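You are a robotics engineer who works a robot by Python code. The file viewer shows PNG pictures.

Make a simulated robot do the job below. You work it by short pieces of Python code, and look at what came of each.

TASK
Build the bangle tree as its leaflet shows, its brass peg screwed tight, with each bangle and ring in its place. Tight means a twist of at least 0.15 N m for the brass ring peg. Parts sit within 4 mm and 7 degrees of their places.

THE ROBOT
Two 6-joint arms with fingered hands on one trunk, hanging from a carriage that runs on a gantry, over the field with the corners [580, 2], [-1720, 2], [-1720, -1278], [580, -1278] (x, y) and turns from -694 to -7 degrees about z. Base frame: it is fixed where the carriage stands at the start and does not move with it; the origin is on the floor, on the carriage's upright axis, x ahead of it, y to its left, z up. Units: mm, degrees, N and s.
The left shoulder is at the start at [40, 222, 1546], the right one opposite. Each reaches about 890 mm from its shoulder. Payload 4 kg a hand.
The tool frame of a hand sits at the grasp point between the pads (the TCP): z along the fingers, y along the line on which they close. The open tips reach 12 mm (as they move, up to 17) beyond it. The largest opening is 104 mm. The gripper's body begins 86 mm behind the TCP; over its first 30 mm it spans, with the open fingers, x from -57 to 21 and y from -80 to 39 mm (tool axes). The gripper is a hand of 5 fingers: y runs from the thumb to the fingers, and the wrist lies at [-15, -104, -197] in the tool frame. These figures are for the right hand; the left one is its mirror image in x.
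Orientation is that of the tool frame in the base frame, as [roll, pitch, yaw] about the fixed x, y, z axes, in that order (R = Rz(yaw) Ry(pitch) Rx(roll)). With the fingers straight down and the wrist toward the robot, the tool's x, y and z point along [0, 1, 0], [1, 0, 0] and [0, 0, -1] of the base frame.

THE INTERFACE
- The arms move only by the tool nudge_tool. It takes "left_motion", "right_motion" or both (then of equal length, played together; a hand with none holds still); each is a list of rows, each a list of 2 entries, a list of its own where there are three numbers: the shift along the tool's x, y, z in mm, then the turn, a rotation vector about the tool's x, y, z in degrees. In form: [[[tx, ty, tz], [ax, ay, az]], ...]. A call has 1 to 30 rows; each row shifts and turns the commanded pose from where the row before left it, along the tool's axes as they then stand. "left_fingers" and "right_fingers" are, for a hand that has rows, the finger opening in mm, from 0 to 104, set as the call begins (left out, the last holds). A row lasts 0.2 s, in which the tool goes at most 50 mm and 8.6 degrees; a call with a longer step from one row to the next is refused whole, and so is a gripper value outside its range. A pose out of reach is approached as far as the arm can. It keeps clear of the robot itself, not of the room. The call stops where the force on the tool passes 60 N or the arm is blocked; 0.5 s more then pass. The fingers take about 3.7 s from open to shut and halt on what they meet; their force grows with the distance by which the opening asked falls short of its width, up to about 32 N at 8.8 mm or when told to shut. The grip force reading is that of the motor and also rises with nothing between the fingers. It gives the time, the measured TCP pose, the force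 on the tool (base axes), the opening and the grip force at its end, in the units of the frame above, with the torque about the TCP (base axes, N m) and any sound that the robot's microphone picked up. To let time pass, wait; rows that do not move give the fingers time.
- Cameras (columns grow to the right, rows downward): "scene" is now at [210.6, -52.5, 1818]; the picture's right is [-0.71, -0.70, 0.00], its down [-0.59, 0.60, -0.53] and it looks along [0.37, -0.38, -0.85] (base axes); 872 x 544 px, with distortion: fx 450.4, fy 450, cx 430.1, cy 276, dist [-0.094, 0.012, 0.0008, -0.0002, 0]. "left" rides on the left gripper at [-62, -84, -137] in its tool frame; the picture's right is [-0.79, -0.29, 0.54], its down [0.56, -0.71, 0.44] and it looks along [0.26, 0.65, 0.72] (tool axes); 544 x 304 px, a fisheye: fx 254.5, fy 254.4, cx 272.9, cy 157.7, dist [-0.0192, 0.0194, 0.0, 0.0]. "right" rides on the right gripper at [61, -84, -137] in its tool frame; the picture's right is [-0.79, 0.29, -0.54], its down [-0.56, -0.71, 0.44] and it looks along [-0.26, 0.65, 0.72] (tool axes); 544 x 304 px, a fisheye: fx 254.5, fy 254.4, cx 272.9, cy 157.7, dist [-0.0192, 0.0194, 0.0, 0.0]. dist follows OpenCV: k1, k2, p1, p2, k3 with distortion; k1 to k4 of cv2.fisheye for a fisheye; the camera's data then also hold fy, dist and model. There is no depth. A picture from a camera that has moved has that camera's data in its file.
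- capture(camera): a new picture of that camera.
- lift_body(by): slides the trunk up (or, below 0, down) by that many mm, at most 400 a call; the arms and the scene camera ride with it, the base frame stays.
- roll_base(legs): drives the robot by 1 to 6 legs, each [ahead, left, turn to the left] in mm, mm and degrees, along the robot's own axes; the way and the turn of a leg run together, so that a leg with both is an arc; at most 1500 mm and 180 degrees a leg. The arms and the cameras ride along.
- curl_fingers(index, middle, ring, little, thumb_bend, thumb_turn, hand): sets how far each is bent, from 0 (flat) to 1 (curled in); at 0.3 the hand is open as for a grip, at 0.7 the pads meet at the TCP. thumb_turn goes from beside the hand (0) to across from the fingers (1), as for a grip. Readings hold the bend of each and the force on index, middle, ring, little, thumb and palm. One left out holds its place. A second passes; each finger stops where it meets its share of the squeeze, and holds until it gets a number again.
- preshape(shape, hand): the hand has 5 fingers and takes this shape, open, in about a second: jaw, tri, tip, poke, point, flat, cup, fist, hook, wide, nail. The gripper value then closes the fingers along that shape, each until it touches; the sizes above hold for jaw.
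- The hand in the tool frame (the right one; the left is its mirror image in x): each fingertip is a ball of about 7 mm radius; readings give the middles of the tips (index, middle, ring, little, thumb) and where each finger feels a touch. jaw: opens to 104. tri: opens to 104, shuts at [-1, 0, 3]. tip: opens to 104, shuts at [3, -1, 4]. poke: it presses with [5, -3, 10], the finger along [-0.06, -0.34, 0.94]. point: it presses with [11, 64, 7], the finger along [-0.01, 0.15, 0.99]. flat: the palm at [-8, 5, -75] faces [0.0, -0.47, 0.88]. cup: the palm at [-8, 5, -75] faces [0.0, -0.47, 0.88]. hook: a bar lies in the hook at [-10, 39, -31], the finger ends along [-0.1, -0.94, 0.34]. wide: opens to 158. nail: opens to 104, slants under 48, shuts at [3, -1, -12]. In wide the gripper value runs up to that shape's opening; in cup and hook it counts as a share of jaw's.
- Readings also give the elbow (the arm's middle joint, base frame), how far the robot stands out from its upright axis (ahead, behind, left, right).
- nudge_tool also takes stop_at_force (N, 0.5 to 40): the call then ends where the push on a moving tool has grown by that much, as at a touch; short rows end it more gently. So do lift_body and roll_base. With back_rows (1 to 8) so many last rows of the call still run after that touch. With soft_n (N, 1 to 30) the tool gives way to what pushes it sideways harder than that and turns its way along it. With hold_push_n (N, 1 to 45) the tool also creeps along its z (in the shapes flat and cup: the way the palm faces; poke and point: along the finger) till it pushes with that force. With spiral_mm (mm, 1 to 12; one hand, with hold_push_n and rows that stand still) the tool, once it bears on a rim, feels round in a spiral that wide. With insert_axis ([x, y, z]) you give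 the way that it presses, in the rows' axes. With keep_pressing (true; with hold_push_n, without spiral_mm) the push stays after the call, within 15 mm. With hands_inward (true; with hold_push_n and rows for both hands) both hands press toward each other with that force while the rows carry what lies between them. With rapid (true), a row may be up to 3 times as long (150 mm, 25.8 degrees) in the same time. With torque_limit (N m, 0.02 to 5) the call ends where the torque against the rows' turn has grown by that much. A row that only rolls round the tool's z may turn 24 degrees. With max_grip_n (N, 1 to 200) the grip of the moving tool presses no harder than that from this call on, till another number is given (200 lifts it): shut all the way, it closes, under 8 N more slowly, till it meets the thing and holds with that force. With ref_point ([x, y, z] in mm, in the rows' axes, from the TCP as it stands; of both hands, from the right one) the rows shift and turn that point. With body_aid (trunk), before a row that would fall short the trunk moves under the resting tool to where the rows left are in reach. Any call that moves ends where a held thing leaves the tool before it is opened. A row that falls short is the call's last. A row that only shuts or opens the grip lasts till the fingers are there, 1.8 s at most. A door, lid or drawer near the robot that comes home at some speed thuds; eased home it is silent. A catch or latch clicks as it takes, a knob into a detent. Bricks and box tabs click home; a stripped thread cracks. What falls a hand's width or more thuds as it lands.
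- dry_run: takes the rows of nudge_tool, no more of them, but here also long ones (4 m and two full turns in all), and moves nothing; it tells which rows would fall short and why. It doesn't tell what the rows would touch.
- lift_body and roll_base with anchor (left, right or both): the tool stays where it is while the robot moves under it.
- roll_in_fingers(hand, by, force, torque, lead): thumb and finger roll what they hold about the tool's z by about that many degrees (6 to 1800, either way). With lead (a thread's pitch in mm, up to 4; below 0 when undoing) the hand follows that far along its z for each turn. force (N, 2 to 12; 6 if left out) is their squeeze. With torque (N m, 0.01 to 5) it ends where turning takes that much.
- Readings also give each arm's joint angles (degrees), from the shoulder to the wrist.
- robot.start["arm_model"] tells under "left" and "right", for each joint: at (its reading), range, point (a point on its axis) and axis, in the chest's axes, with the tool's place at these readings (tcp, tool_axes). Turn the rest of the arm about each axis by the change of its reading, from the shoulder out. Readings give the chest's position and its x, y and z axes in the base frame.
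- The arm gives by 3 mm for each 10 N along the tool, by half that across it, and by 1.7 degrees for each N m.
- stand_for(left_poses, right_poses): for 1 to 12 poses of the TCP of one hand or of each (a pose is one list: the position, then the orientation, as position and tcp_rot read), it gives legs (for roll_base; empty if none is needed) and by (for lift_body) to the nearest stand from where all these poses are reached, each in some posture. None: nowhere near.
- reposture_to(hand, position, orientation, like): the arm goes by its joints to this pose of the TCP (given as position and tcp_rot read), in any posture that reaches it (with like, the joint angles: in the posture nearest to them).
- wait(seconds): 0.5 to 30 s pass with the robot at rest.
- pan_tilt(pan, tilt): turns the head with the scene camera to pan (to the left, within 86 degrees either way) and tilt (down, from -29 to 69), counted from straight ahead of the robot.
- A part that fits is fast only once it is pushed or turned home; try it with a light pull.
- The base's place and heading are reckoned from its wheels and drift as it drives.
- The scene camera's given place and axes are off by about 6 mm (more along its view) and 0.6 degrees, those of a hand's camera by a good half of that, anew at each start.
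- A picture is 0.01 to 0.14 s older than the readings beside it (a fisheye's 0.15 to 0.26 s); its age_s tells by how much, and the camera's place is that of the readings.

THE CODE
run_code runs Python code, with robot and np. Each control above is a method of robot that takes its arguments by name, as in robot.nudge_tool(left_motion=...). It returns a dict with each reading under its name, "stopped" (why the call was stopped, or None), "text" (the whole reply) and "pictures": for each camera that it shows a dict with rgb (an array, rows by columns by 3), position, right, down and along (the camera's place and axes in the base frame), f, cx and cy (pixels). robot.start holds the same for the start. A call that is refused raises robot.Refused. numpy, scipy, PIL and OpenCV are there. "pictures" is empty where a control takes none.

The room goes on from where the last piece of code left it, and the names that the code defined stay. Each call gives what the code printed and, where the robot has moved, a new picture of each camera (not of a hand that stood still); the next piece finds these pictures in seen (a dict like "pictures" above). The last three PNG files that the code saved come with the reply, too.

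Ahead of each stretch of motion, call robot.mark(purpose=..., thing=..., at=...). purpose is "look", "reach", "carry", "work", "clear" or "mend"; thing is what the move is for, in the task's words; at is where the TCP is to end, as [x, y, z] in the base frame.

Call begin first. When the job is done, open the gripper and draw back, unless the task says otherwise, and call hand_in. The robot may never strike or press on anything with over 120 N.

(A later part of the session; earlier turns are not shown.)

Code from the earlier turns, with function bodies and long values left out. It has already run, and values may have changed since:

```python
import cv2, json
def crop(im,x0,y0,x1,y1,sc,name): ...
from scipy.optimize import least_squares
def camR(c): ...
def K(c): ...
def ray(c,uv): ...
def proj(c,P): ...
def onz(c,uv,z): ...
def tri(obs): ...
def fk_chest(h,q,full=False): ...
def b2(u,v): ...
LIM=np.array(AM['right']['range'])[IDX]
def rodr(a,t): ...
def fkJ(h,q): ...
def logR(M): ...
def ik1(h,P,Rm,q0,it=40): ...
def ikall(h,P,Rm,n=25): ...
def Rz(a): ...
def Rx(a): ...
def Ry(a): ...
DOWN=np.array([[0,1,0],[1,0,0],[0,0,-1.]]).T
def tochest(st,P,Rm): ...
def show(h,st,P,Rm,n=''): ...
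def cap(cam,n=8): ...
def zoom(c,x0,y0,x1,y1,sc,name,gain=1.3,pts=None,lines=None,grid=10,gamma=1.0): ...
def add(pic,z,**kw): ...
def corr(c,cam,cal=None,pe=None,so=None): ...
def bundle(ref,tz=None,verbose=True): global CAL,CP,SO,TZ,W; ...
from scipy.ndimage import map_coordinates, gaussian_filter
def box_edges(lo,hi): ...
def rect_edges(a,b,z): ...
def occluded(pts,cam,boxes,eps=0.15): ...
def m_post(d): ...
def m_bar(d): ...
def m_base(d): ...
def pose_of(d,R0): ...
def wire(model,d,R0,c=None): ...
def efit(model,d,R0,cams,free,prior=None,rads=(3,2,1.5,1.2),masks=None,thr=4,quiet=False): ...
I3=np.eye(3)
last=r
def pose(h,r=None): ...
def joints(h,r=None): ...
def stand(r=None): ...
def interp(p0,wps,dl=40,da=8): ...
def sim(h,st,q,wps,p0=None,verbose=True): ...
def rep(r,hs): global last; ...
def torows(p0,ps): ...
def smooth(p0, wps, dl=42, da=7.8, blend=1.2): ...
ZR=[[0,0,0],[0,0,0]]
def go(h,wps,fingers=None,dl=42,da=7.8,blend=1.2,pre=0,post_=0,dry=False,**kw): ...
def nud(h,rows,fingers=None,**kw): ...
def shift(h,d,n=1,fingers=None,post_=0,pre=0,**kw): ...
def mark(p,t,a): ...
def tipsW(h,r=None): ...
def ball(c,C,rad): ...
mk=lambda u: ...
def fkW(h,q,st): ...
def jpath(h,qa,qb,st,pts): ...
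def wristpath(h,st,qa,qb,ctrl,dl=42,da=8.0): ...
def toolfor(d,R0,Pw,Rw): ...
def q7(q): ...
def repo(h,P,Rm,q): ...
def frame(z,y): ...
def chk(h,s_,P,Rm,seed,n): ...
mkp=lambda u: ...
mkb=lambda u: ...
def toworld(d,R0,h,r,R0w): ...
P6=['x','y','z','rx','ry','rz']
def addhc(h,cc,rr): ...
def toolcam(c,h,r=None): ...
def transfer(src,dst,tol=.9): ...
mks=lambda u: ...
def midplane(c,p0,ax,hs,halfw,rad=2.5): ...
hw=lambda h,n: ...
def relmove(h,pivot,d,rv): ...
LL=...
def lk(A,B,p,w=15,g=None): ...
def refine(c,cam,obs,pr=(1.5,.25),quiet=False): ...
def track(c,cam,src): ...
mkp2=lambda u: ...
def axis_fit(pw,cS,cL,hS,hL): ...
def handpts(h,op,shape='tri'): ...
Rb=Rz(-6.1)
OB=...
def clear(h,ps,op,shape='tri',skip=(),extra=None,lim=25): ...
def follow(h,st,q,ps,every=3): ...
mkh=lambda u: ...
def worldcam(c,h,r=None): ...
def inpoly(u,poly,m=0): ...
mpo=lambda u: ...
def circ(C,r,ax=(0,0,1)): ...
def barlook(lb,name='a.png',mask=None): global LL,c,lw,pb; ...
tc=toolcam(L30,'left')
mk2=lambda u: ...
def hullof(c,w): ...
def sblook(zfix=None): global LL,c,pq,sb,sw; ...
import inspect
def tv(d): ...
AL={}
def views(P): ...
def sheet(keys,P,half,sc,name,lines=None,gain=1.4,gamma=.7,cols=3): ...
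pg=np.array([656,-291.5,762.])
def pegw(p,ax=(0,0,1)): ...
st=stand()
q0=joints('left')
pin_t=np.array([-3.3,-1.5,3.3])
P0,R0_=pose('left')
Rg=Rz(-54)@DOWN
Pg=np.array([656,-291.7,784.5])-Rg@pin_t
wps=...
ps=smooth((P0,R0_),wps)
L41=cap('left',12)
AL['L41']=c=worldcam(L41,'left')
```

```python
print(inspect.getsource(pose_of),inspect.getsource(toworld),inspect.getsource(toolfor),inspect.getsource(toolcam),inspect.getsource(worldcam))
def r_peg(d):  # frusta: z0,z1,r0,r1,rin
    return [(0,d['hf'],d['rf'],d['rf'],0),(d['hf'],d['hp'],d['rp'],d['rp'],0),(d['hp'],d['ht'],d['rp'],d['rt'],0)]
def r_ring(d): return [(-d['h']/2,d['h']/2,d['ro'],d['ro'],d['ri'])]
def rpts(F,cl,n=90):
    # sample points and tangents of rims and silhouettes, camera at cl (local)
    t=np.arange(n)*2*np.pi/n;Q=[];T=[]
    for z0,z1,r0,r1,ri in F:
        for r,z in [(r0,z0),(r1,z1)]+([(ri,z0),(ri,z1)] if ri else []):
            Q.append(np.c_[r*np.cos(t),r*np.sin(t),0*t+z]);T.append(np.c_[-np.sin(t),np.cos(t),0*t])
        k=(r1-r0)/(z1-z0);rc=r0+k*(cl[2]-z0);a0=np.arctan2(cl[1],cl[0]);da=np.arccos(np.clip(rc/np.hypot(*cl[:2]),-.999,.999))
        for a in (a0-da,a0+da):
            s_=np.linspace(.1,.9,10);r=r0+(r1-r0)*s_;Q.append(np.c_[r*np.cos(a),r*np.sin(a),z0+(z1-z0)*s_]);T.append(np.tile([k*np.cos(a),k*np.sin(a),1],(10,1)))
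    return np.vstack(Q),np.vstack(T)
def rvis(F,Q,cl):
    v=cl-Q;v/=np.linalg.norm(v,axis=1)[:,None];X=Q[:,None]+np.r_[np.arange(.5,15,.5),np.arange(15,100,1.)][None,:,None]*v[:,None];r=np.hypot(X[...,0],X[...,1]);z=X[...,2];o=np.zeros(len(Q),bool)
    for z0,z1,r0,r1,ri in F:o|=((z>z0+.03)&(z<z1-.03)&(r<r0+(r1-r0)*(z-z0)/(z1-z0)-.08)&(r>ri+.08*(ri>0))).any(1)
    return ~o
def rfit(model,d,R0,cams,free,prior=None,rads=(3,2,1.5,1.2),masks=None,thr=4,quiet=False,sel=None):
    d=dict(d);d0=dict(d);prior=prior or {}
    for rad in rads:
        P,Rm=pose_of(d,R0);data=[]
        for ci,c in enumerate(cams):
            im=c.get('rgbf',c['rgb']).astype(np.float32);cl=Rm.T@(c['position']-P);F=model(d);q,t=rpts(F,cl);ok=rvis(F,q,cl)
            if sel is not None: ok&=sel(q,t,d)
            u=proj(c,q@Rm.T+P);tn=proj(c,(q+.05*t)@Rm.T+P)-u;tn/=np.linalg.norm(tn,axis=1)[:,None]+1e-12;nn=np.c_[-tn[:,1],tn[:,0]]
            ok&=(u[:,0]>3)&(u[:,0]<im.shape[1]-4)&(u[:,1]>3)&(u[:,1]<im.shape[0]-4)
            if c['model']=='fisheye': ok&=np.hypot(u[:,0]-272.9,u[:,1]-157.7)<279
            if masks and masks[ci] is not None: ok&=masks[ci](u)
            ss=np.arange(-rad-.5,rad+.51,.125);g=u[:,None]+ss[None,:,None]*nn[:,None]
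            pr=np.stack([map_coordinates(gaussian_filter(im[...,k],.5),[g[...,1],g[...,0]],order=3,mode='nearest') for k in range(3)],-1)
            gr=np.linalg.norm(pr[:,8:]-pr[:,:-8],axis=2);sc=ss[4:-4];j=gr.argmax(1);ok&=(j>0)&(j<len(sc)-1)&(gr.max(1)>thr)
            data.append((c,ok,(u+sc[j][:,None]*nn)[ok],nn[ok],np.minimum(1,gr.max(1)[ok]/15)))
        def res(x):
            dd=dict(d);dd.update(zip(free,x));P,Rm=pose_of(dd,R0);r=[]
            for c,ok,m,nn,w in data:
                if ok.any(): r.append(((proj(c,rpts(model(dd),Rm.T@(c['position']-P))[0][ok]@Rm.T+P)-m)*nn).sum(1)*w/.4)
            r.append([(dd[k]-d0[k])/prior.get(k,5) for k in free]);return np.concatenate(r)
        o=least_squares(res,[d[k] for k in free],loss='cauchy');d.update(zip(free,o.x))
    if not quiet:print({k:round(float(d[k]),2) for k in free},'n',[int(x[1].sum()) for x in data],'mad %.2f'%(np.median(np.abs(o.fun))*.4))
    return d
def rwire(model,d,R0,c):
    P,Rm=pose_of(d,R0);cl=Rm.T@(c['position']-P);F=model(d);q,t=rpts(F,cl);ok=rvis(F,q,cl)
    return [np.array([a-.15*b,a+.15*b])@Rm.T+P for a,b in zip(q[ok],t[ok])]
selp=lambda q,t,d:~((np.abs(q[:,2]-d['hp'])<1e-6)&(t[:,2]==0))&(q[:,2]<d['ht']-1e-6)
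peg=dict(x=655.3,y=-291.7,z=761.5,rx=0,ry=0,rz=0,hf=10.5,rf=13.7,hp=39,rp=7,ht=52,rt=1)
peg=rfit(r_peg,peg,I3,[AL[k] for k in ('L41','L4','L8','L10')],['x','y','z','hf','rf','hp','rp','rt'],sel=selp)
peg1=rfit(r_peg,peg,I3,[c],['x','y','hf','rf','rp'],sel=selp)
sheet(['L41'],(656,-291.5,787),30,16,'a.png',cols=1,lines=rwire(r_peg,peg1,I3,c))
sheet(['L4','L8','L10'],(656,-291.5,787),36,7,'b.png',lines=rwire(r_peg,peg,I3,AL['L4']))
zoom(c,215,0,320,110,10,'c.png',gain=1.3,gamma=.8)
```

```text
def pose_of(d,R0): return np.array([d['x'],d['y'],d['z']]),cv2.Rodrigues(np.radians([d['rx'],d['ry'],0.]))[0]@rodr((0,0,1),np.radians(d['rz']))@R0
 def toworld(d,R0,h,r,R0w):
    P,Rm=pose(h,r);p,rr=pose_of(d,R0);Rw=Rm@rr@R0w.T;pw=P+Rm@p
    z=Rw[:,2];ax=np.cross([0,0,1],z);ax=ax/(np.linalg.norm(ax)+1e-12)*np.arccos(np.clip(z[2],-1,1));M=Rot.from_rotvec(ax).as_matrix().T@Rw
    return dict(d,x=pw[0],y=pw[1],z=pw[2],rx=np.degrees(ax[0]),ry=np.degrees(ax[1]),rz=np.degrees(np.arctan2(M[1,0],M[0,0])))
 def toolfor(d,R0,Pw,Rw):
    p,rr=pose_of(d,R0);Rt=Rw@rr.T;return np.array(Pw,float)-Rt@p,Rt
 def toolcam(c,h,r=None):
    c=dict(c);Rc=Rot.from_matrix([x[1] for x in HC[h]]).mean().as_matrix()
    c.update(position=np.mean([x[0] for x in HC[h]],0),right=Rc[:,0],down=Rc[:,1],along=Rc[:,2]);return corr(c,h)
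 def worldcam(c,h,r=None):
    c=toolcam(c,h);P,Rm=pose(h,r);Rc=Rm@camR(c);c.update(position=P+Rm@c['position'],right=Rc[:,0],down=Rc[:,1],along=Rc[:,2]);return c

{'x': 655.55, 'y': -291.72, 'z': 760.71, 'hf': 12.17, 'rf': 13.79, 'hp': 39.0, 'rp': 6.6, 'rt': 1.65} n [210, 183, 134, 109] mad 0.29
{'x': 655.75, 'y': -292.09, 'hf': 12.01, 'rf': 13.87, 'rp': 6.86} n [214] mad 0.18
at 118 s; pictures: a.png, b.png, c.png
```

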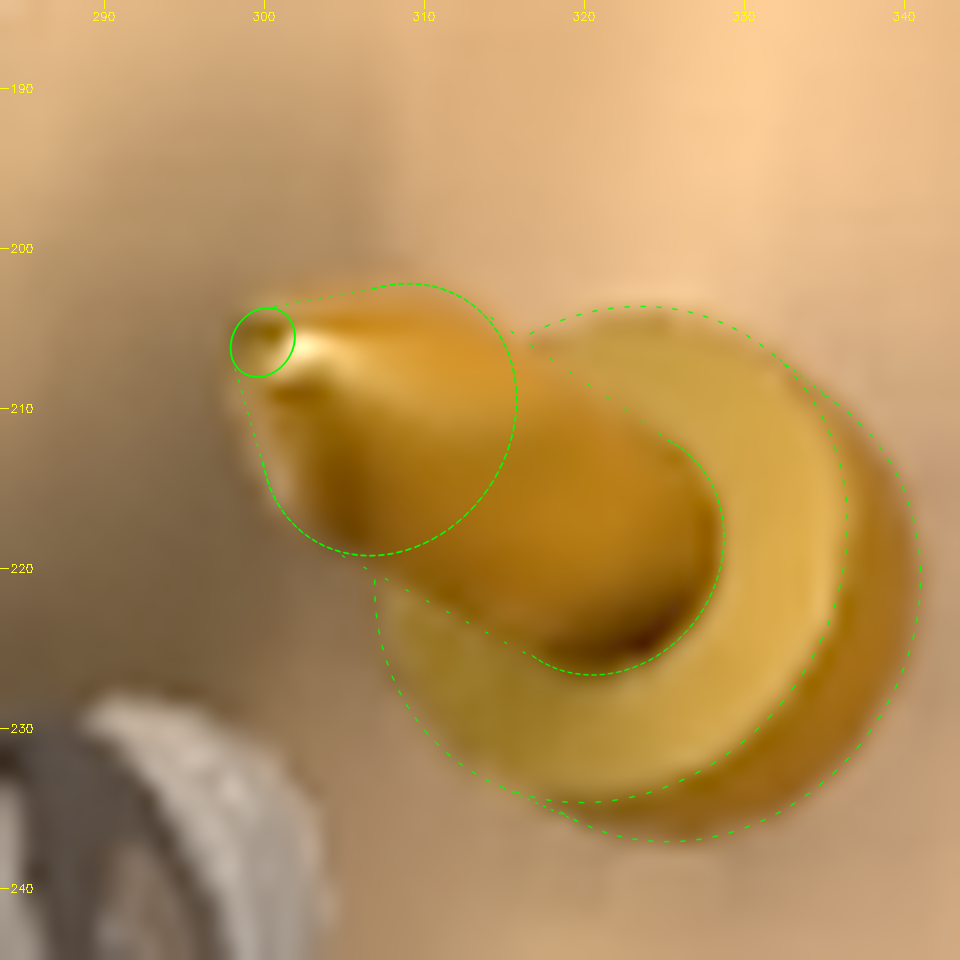

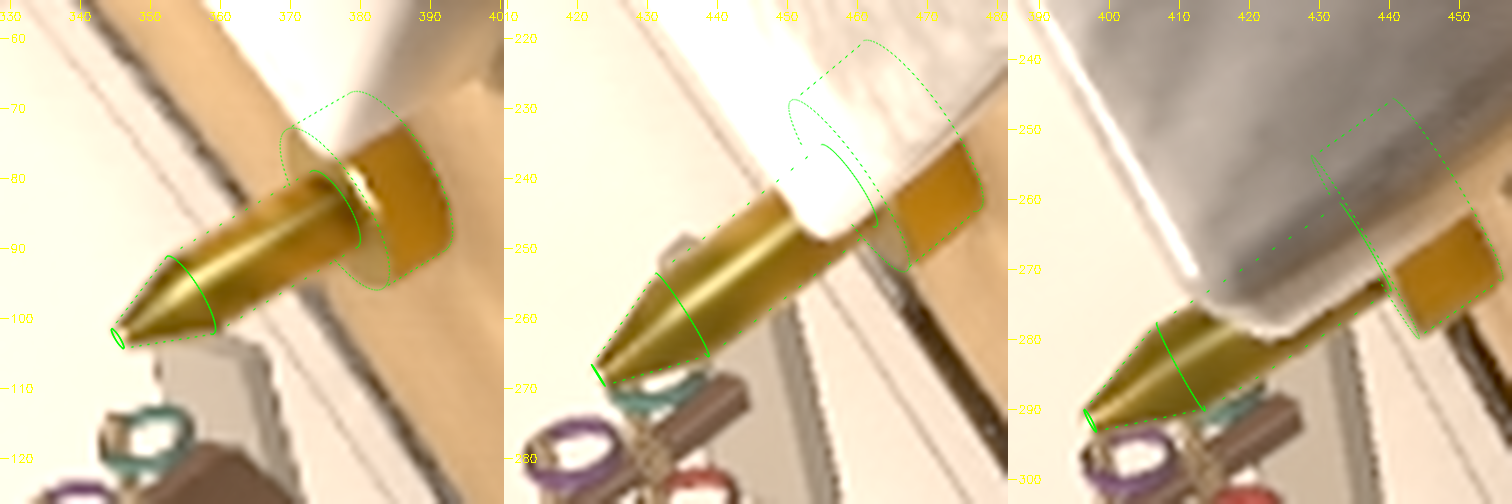

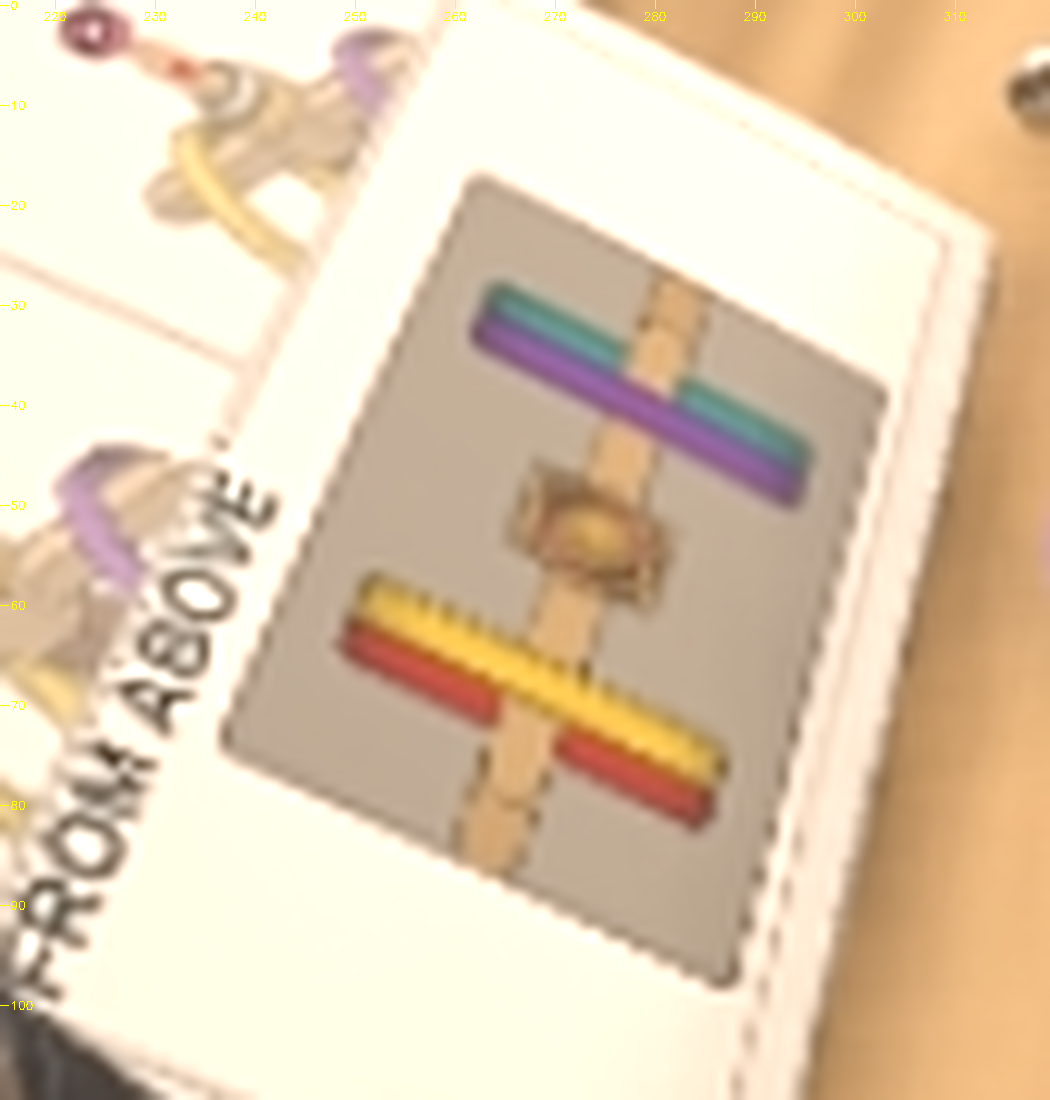

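```python
pin_t=np.array([-3.3,-1.3,3.3])
Pg=np.array([655.75,-292.1,784.2])-Rg@pin_t
mark('reach','brass peg',Pg)
go('left',[(Pg+[0,0,22],Rg),(Pg,Rg)],fingers=26,dl=14,post_=2)
L42=cap('left',12);rL42=last;AL['L42']=c=worldcam(L42,'left')
def fmask(c,h,r=None,pad=9.5):
    T_=np.array((r or last)[h+'_fingertips']);tc=toolcam(c,h);us=[];rs=[]
    for p,rr in [(T_[0],pad-1.5),(T_[4],pad-1.5),(T_[4]+[0,-8,-3],pad),(T_[4]+[0,-16,-8],pad+2),(T_[0]+[0,10,-3],pad)]:
        us.append(proj(tc,p[None])[0]);rs.append(rr*254/np.linalg.norm(p-tc['position']))
    us=np.array(us);rs=np.array(rs)
    return lambda u:(np.linalg.norm(u[:,None]-us,axis=2)>rs).all(1)
peg2=rfit(r_peg,peg1,I3,[c],['x','y'],sel=selp,masks=[fmask(L42,'left')])
print({k:round(v,2) for k,v in zip('xyz',pose('left')[1].T@(pose_of(peg2,I3)[0]-pose('left')[0]))})
sheet(['L42'],(656,-291.5,787),45,11,'a.png',cols=1,lines=rwire(r_peg,peg2,I3,c))
```

```text
t 119.1 stopped: None
  left [661.5, -293.1, 787.4] [-179.8, 0.0, 36.0] F [0.5, 0.1, -0.7] M [0.02, 0.03, 0.0] open 25.7 grip 0.1 [0.0, 0.1, 0.1, 0.1, 0.0, 0.0] 
   tips [[-6.1, 19.0, 3.5], [10.0, -4.8, -46.1], [26.5, -7.6, -54.9], [42.3, -9.9, -62.5], [0.3, -21.2, 2.9]] q [48.8, 12.3, 0.0, 32.0, 43.8, -68.1, -74.4]
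   | left_mean force: [-0.16, 0.11, -0.46]
   | right_mean force: [0.0, 0.08, 0.22]
   | left joints allow a turn about the tool's z of: [0.0, -130.0]
{'x': 656.48, 'y': -293.14} n [174] mad 0.22
{'x': np.float64(-4.08), 'y': np.float64(-2.82), 'z': np.float64(26.7)}
at 119 s; pictures: scene, left, a.png
```

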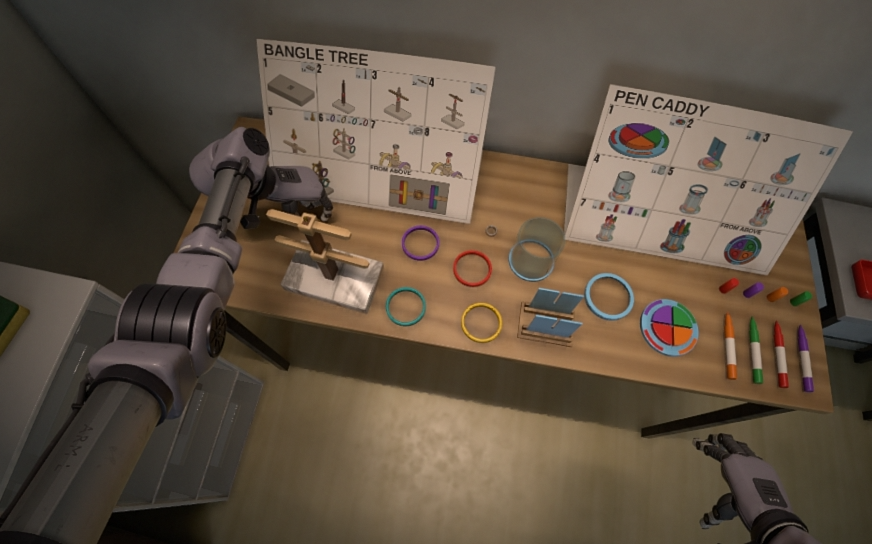

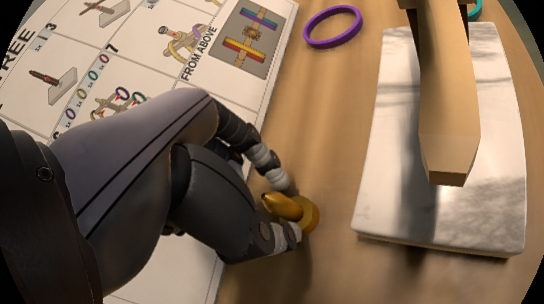

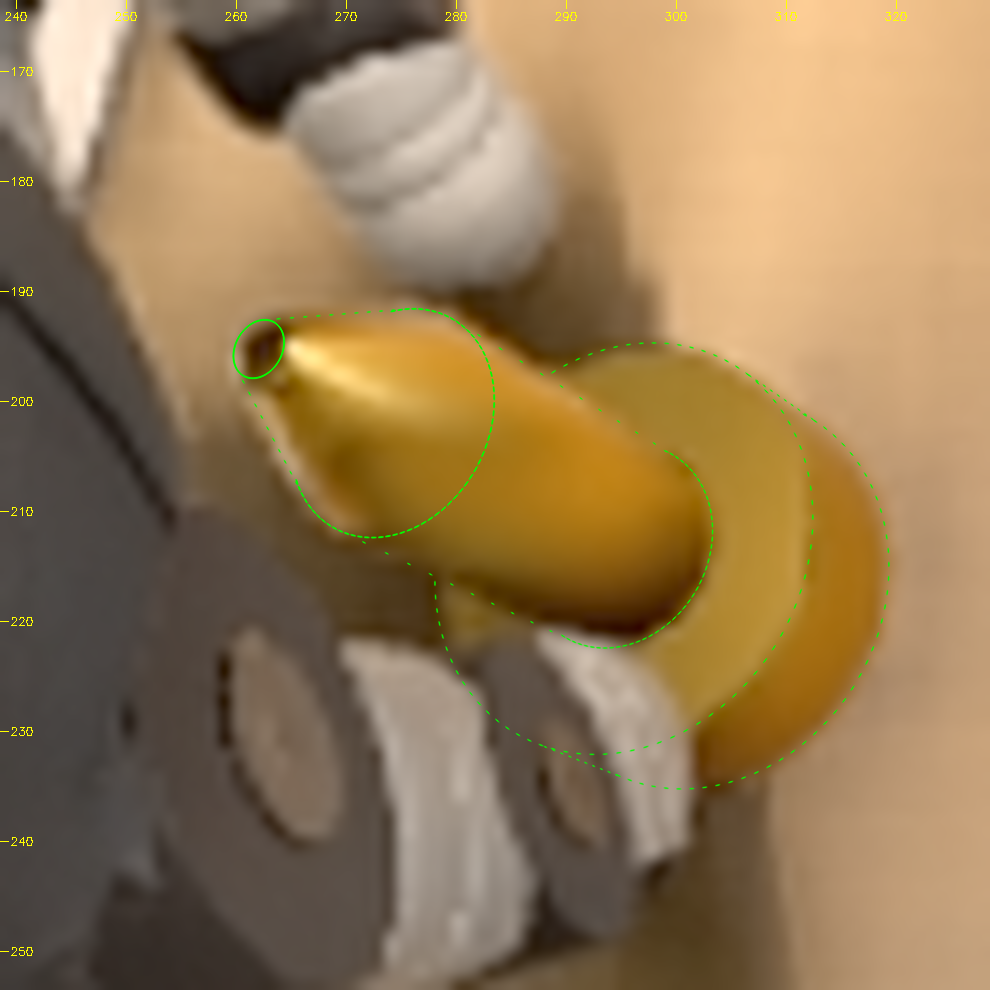

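```python
nud('left',[[[-1.1,-1.7,0],[0,0,0]]]+[ZR]*4,fingers=0,max_grip_n=10)
RP0=np.diag([1.,-1,-1])
pt=dict(peg1,x=-3,y=-1.2,z=26.8)
def peglook(name='a.png',free=('x','y','z','rx','ry'),pz=.4):
    global pt,LL,tc
    LL=cap('left',12);tc=toolcam(LL,'left')
    pt=rfit(r_peg,pt,RP0,[tc],list(free),sel=selp,masks=[fmask(LL,'left')],prior=dict(z=pz),rads=(4,3,2,1.5,1.2))
    sheet([tc],(-3,-1,5),45,11,name,cols=1,lines=rwire(r_peg,pt,RP0,tc))
    w=toworld(pt,RP0,'left',last,I3);print('world',{k:round(float(w[k]),2) for k in P6[:5]});return w
pw=peglook()
```

```text
t 120.5 stopped: None
  left [658.3, -290.4, 789.0] [-179.8, 0.0, 36.0] F [0.6, -0.9, 0.5] M [0.01, 0.01, -0.01] open 8.7 grip 10.1 [8.7, 0.1, 0.0, 0.1, 8.9, 0.0] 
   tips [[-6.1, 9.6, 4.3], [10.0, -4.1, -52.1], [26.3, -7.4, -59.1], [41.8, -10.8, -65.7], [2.5, -10.1, 3.0]] q [47.6, 12.4, 0.0, 34.2, 43.8, -68.8, -73.6]
   | left_mean force: [-0.2, -0.08, 0.13]
   | left_touch: [[-4.7, 6.1, 4.2], -, -, -, [-0.4, -6.5, 3.6]]
   | right_mean force: [-0.03, -0.15, 0.08]
   | left joints allow a turn about the tool's z of: [0.0, -130.0]
{'x': -0.09, 'y': 2.76, 'z': 32.91, 'rx': 3.2, 'ry': -0.99} n [128] mad 0.16
world {'x': 659.78, 'y': -292.59, 'z': 756.08, 'rx': 2.17, 'ry': 2.8}
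at 120 s; pictures: scene, left, a.png
```

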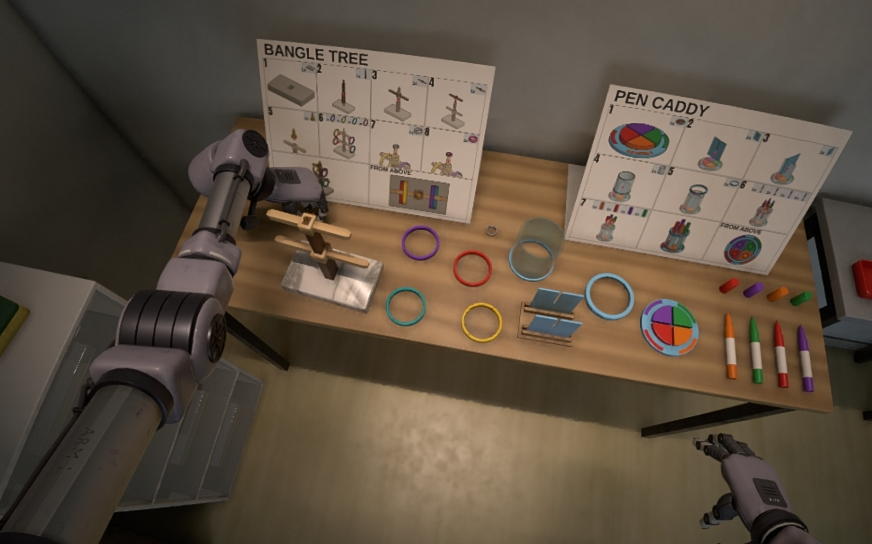

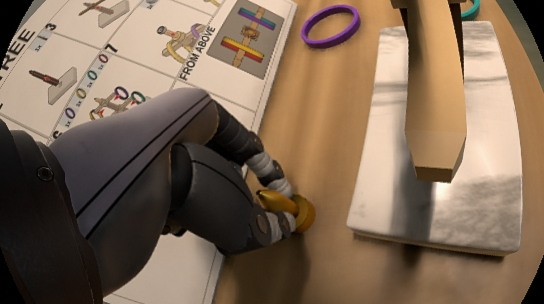

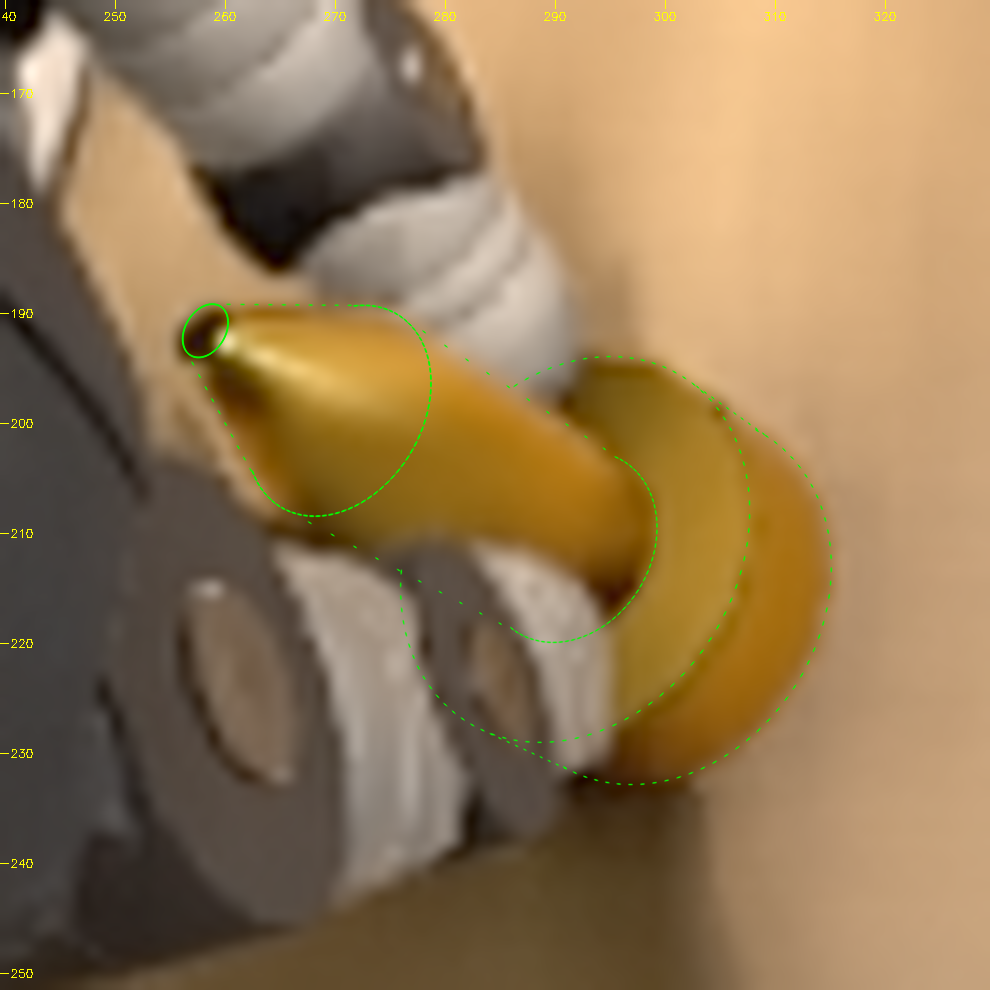

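```python
tc42=toolcam(L42,'left')
p42=rfit(r_peg,dict(peg1,x=-4,y=-2.8,z=27.3),RP0,[tc42],['x','y','hf','rf','rp','hp','rt'],sel=selp,masks=[fmask(L42,'left',rL42)])
p42b=rfit(r_peg,p42,RP0,[tc42],['x','y','rx','ry'],sel=selp,masks=[fmask(L42,'left',rL42)])
pt=dict(p42,x=-2,y=0,z=27.5)
pw=peglook(free=('x','y','rx','ry'))
p,rr=pose_of(pt,RP0);print('axis',rr[:,2],'at pinch',p+rr[:,2]*24)
```

```text
{'x': -4.09, 'y': -2.67, 'hf': 12.1, 'rf': 13.68, 'rp': 6.81, 'hp': 39.13, 'rt': -0.03} n [173] mad 0.18
{'x': -4.11, 'y': -2.67, 'rx': -0.04, 'ry': -0.08} n [174] mad 0.18
{'x': -1.71, 'y': -0.06, 'rx': 3.14, 'ry': -0.43} n [126] mad 0.19
world {'x': 656.83, 'y': -291.28, 'z': 761.5, 'rx': 2.45, 'ry': 2.31}
axis [ 0.01  0.05 -1.  ] at pinch [-1.53  1.26  3.54]
at 120 s; pictures: a.png
```

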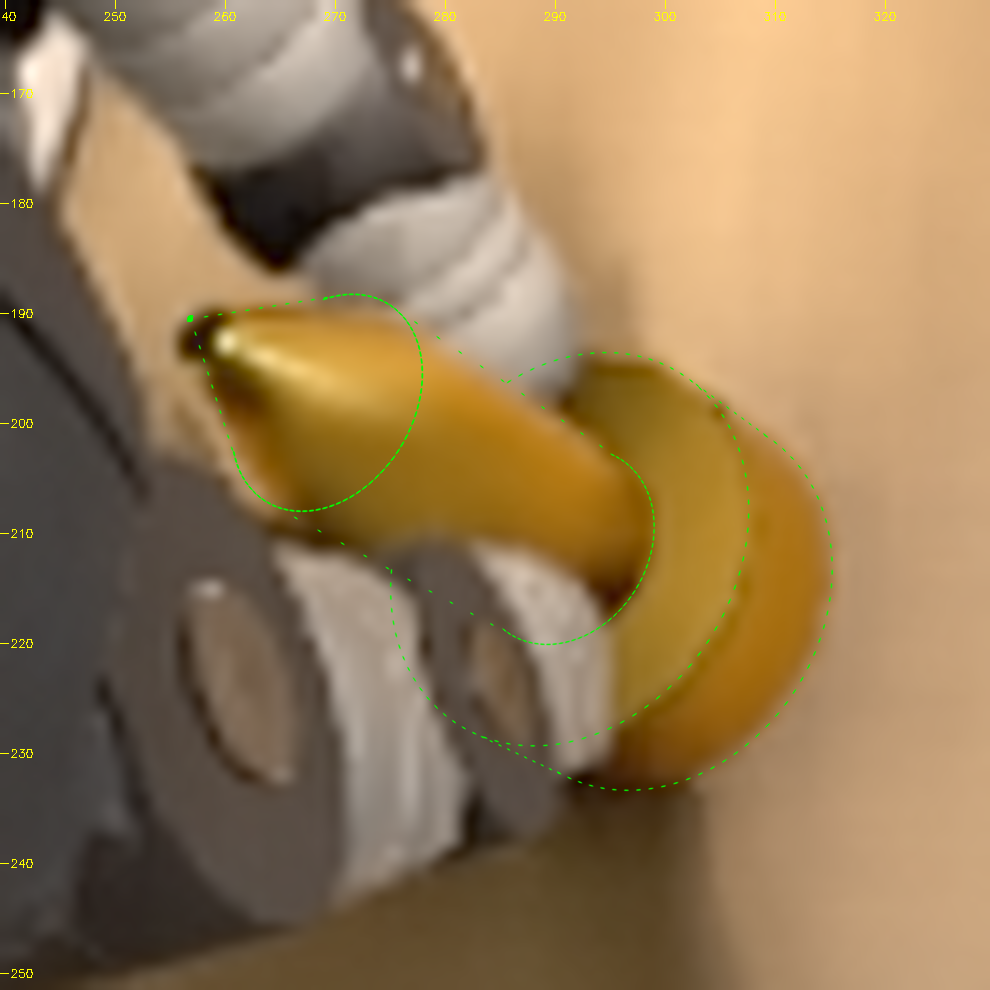

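```python
pt.update(rt=1.6,rx=2.5,ry=-0.4)
P0,R0_=pose('left');Rt=Rz(8)@DOWN@Rx(-2.5)
stud=np.array([550.8,-362.0,987.5])
Pt=stud+[0,0,26]-Rt@pose_of(pt,RP0)[0]
wps=[(P0+[1,2,25],R0_,18),(P0+[8,14,110],R0_),(np.array([635,-290,1030.]),Rz(-35)@DOWN),(Pt+[10,8,6],Rz(-5)@Rt),(Pt,Rt,15)]
ps=smooth((P0,R0_),wps);follow('left',st,joints('left'),ps);clear('left',ps,12,'tip',lim=40,skip=('peg',),extra=[(-2,0,21,15)])
mark('carry','brass peg',Pt-[0,0,28])
go('left',wps,post_=2)
pw=peglook(free=('x','y','rx','ry'))
L43=LL;rL43=last;AL['L43']=c=worldcam(LL,'left')
zoom(c,250,150,400,290,9,'b.png',gain=1.4,gamma=.7,lines=wire(m_bar,sw,I3,c))
```

```text
end [  26.  -10.  117.  -15. -103.   -0.] min [  26.  -10.   37.  -15. -105.  -72.] max [ 47.  17. 117.  44. -71.  -0.] err 0.000 sv 0.13 maxstep 11
clearance 14 rows {'table': (-2.0, 0, [-2.0, 0.0, 21.0]), 'base': (32.9, 0, [0.0, -20.0, -9.0]), 'leaflet': (34.2, 0, [44.0, 12.0, -35.0]), 'lbar': (34.1, 0, [-61.0, -86.0, -137.0]), 'sbar': (21.3, 1, [-61.0, -86.0, -137.0]), 'post': (19.0, 13, [-2.0, 0.0, 21.0]), 'shub': (25.5, 13, [-2.0, 0.0, 21.0])}
t 124.2 stopped: None
  left [548.9, -361.8, 1039.2] [177.6, 0.1, 98.0] F [0.7, -0.2, -0.4] M [0.0, 0.01, 0.03] open 8.1 grip 10.1 [9.5, 0.0, 0.1, 0.0, 9.6, 0.1] 
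   tips [[-6.1, 9.6, 4.3], [10.4, -1.6, -59.1], [26.3, -4.5, -64.9], [42.9, -7.0, -70.2], [0.2, -12.3, 3.9]] q [25.9, -10.5, 0.0, 117.4, -15.5, -103.3, 0.1]
   | left_mean force: [-0.03, -0.11, -0.92]
   | left_touch: [[-5.2, 6.4, 3.8], -, -, -, [-2.4, -7.4, 3.1]]
   | right_mean force: [-0.06, 0.02, -0.11]
   | left joints allow a turn about the tool's z of: [80.0, 0.0]
{'x': -2.84, 'y': 0.38, 'rx': 0.47, 'ry': -1.17} n [111] mad 0.25
world {'x': 550.82, 'y': -364.45, 'z': 1011.75, 'rx': -0.98, 'ry': -2.09}
at 124 s; pictures: scene, left, a.png, b.png
```

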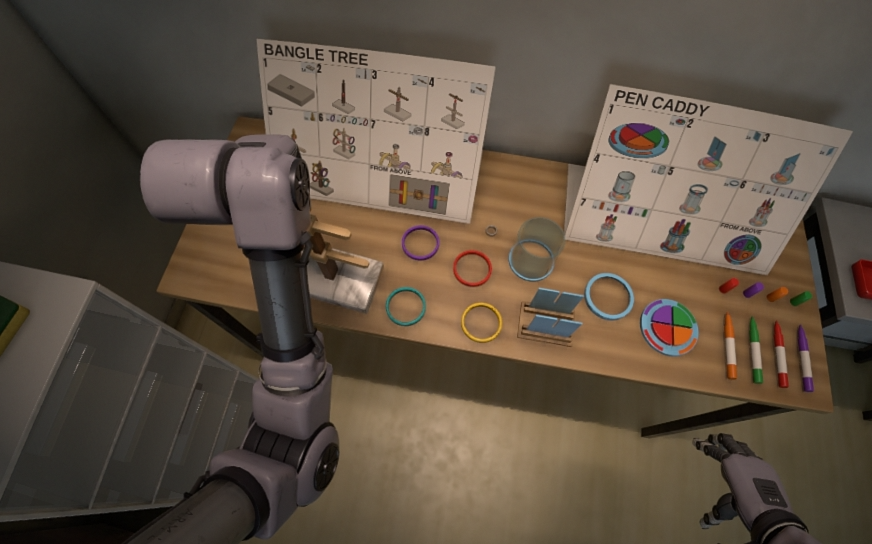

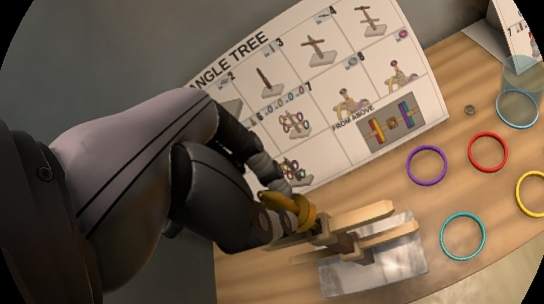

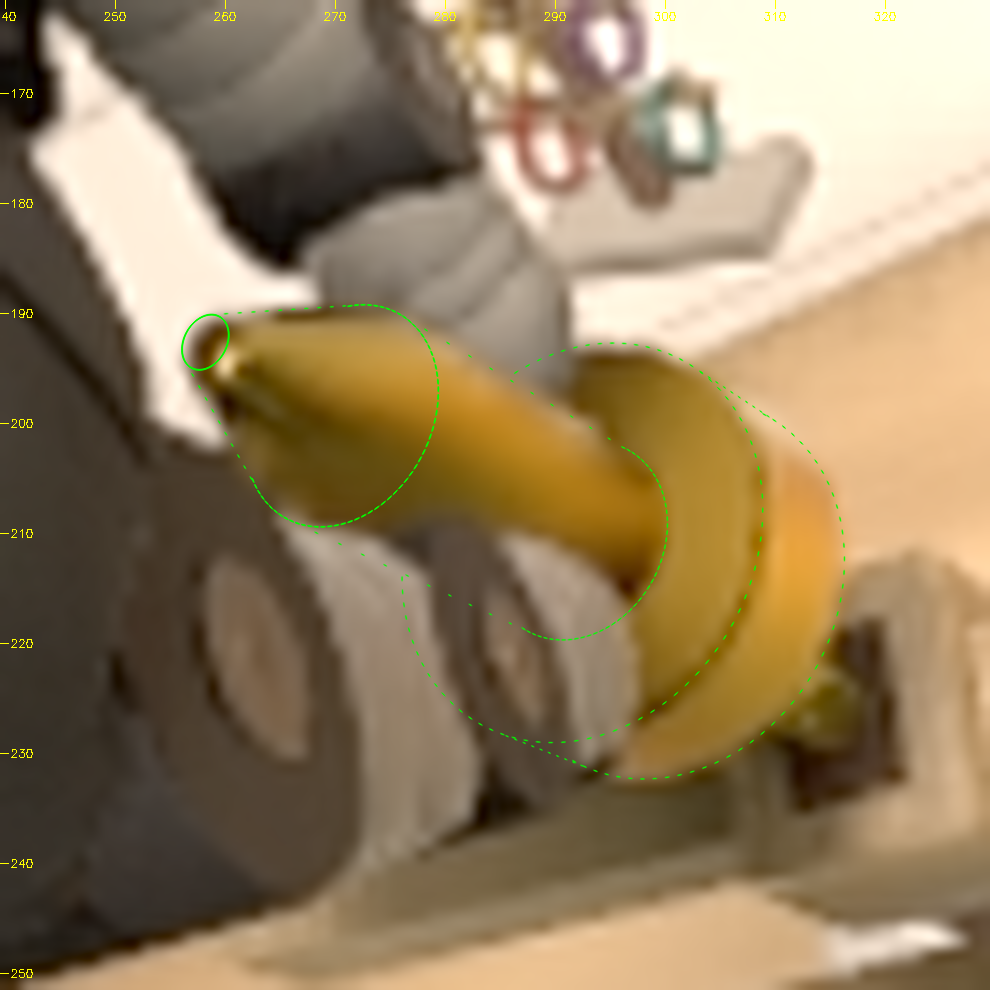

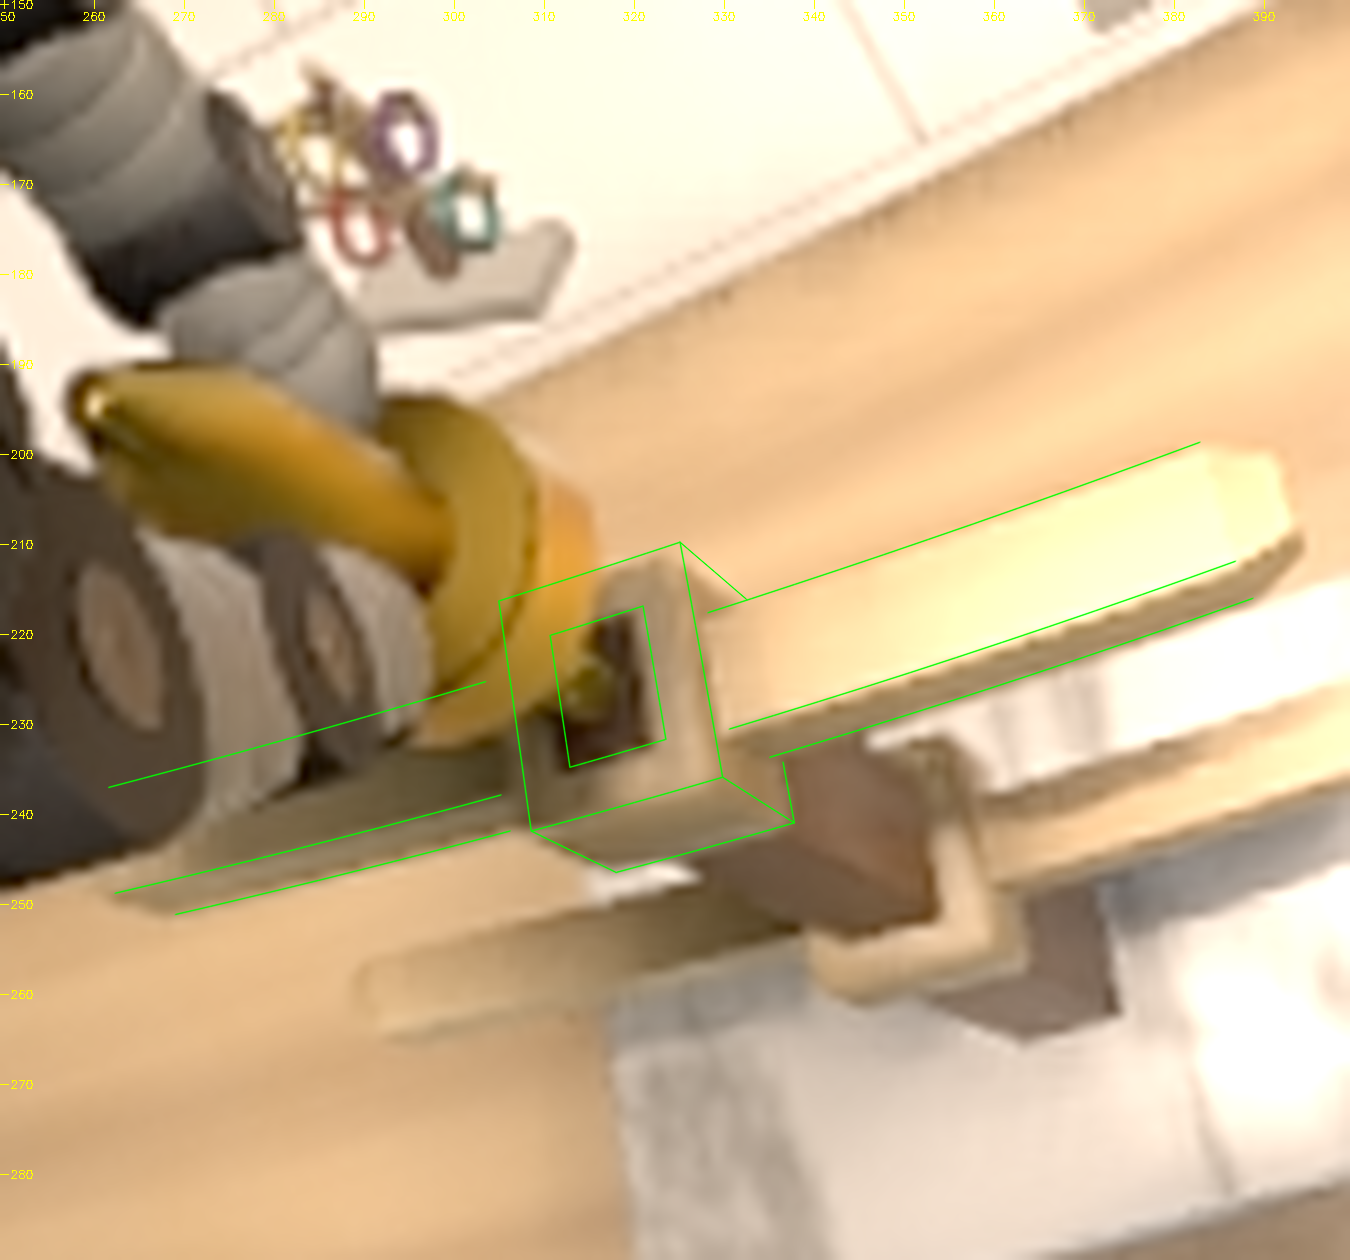

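```python
def peghull(tc):
    p,rr=pose_of(pt,RP0);q,_=rpts(r_peg(pt),rr.T@(tc['position']-p));return cv2.convexHull(proj(tc,q@rr.T+p).astype(np.float32))[:,0]
def hublook(z=958.6):
    global sw,c
    c=worldcam(LL,'left');ph=peghull(tc);fm=fmask(LL,'left')
    sw=efit(m_bar,dict(sw,z=z),I3,[c],['x','y','rx','ry','rz'],rads=(3,2,1.5,1.2),masks=[lambda u:~inpoly(u,ph,-2)&fm(u)&(u[:,0]>275)],thr=3,prior=dict(rx=1.5,ry=1))
    pb,Rbb=pose_of(sw,I3);top=pb+Rbb[:,2]*21.3+[0,0,8];pp,_=pose_of(toworld(pt,RP0,'left',last,I3),I3);print('stud top',top,'minus peg bottom',top-pp)
    zoom(c,285,190,355,260,15,'b.png',gain=1.5,gamma=.6,lines=wire(m_bar,sw,I3,c)+[circ(top,3),circ(top-[0,0,8],3)]);zoom(c,285,190,355,260,15,'c.png',gain=1.5,gamma=.6)
    return top,pp
top,pp=hublook()
```

```text
{'x': 550.29, 'y': -362.6, 'rx': 0.22, 'ry': -0.1, 'rz': -6.52} n [207] mad 0.16
stud top [ 550.25 -362.68  987.9 ] minus peg bottom [ -0.57   1.77 -23.85]
at 124 s; pictures: b.png, c.png
```

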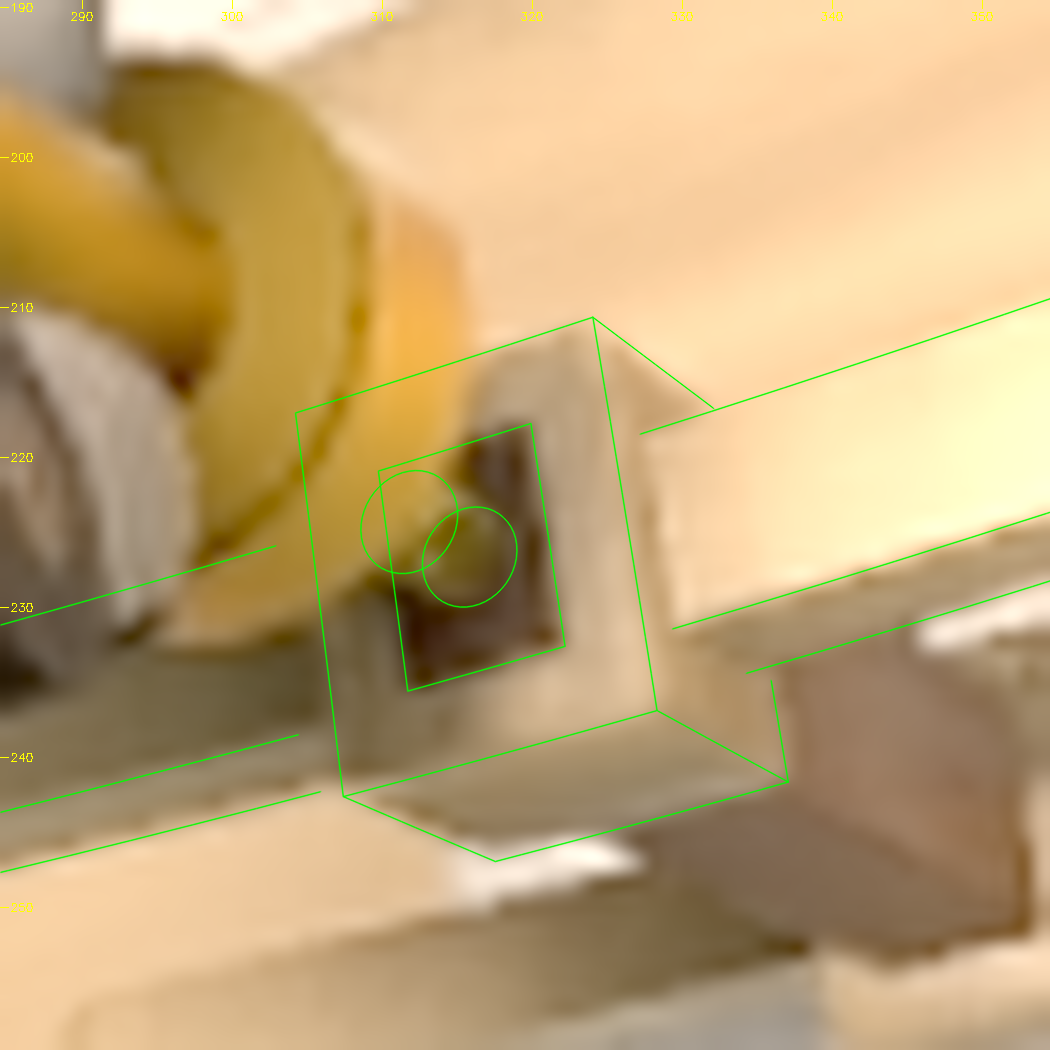

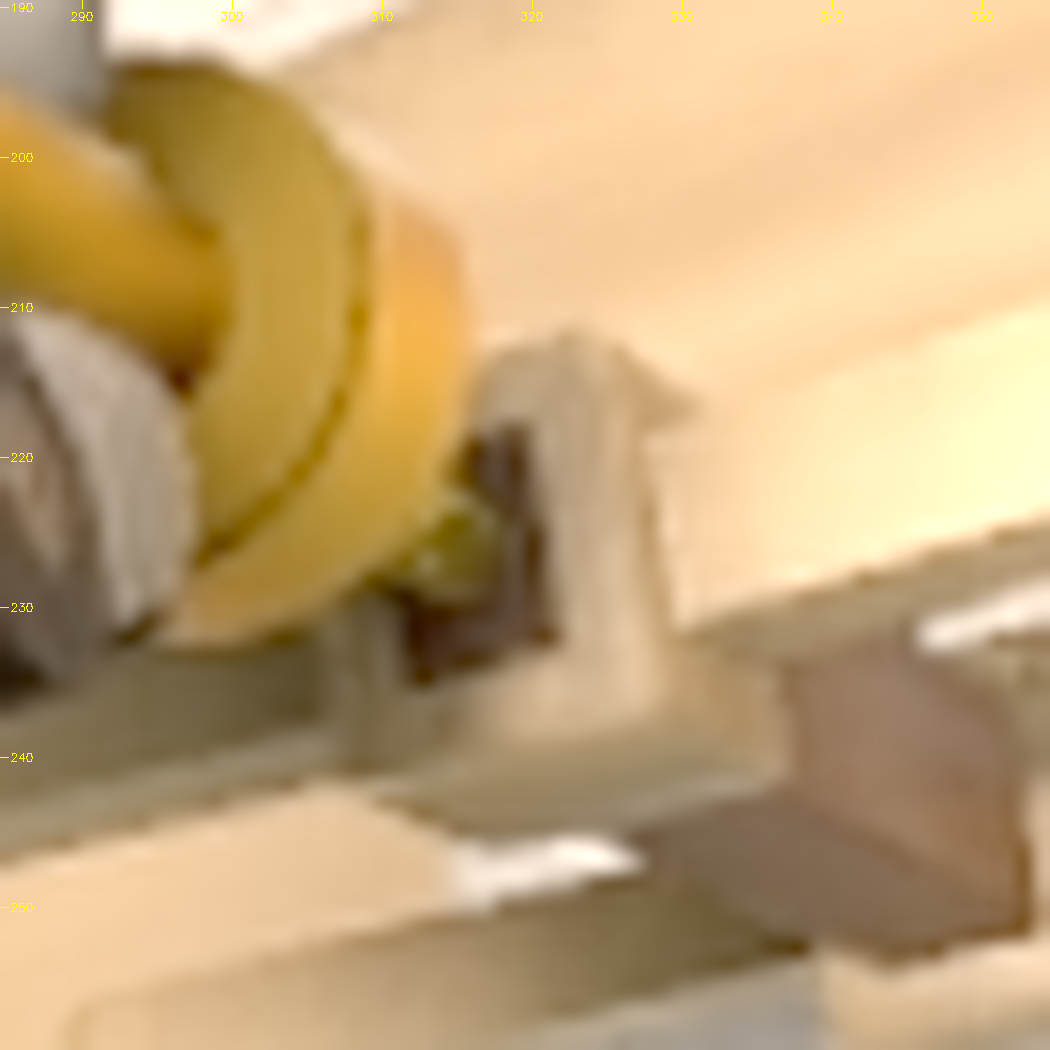

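```python
T=relmove('left',pp,(-0.4,2.3,-20.5),(1.0,2.0,-1))
go('left',[T],dl=10,post_=2,stop_at_force=3)
pw=peglook(free=('x','y','rx','ry'));top,pp=hublook()
```

```text
t 125.7 stopped: None
  left [549.0, -358.7, 1018.6] [179.2, -0.9, 96.6] F [-0.2, 1.1, -0.5] M [-0.02, 0.0, 0.0] open 7.6 grip 10.4 [9.1, 0.1, 0.0, 0.0, 9.0, 0.0] 
   tips [[-6.1, 9.6, 4.3], [10.4, -1.6, -59.1], [26.3, -4.5, -64.9], [42.9, -7.0, -70.2], [0.2, -12.3, 3.9]] q [24.5, -9.9, 0.0, 115.2, -14.7, -101.4, -0.7]
   | left_mean force: [-0.08, 0.18, -0.9]
   | left_touch: [[-5.0, 5.0, 3.7], -, -, -, [-2.3, -6.3, 2.5]]
   | right_mean force: [-0.1, -0.64, 0.09]
   | left joints allow a turn about the tool's z of: [70.0, -10.0]
{'x': -2.17, 'y': 0.82, 'rx': -0.99, 'ry': 1.84} n [107] mad 0.24
world {'x': 550.39, 'y': -360.29, 'z': 991.08, 'rx': 2.93, 'ry': -1.47}
{'x': 549.83, 'y': -361.29, 'rx': -0.7, 'ry': -0.13, 'rz': -6.91} n [158] mad 0.13
stud top [ 549.78 -361.03  987.9 ] minus peg bottom [-0.61 -0.75 -3.19]
at 126 s; pictures: scene, left, a.png, b.png, c.png
```

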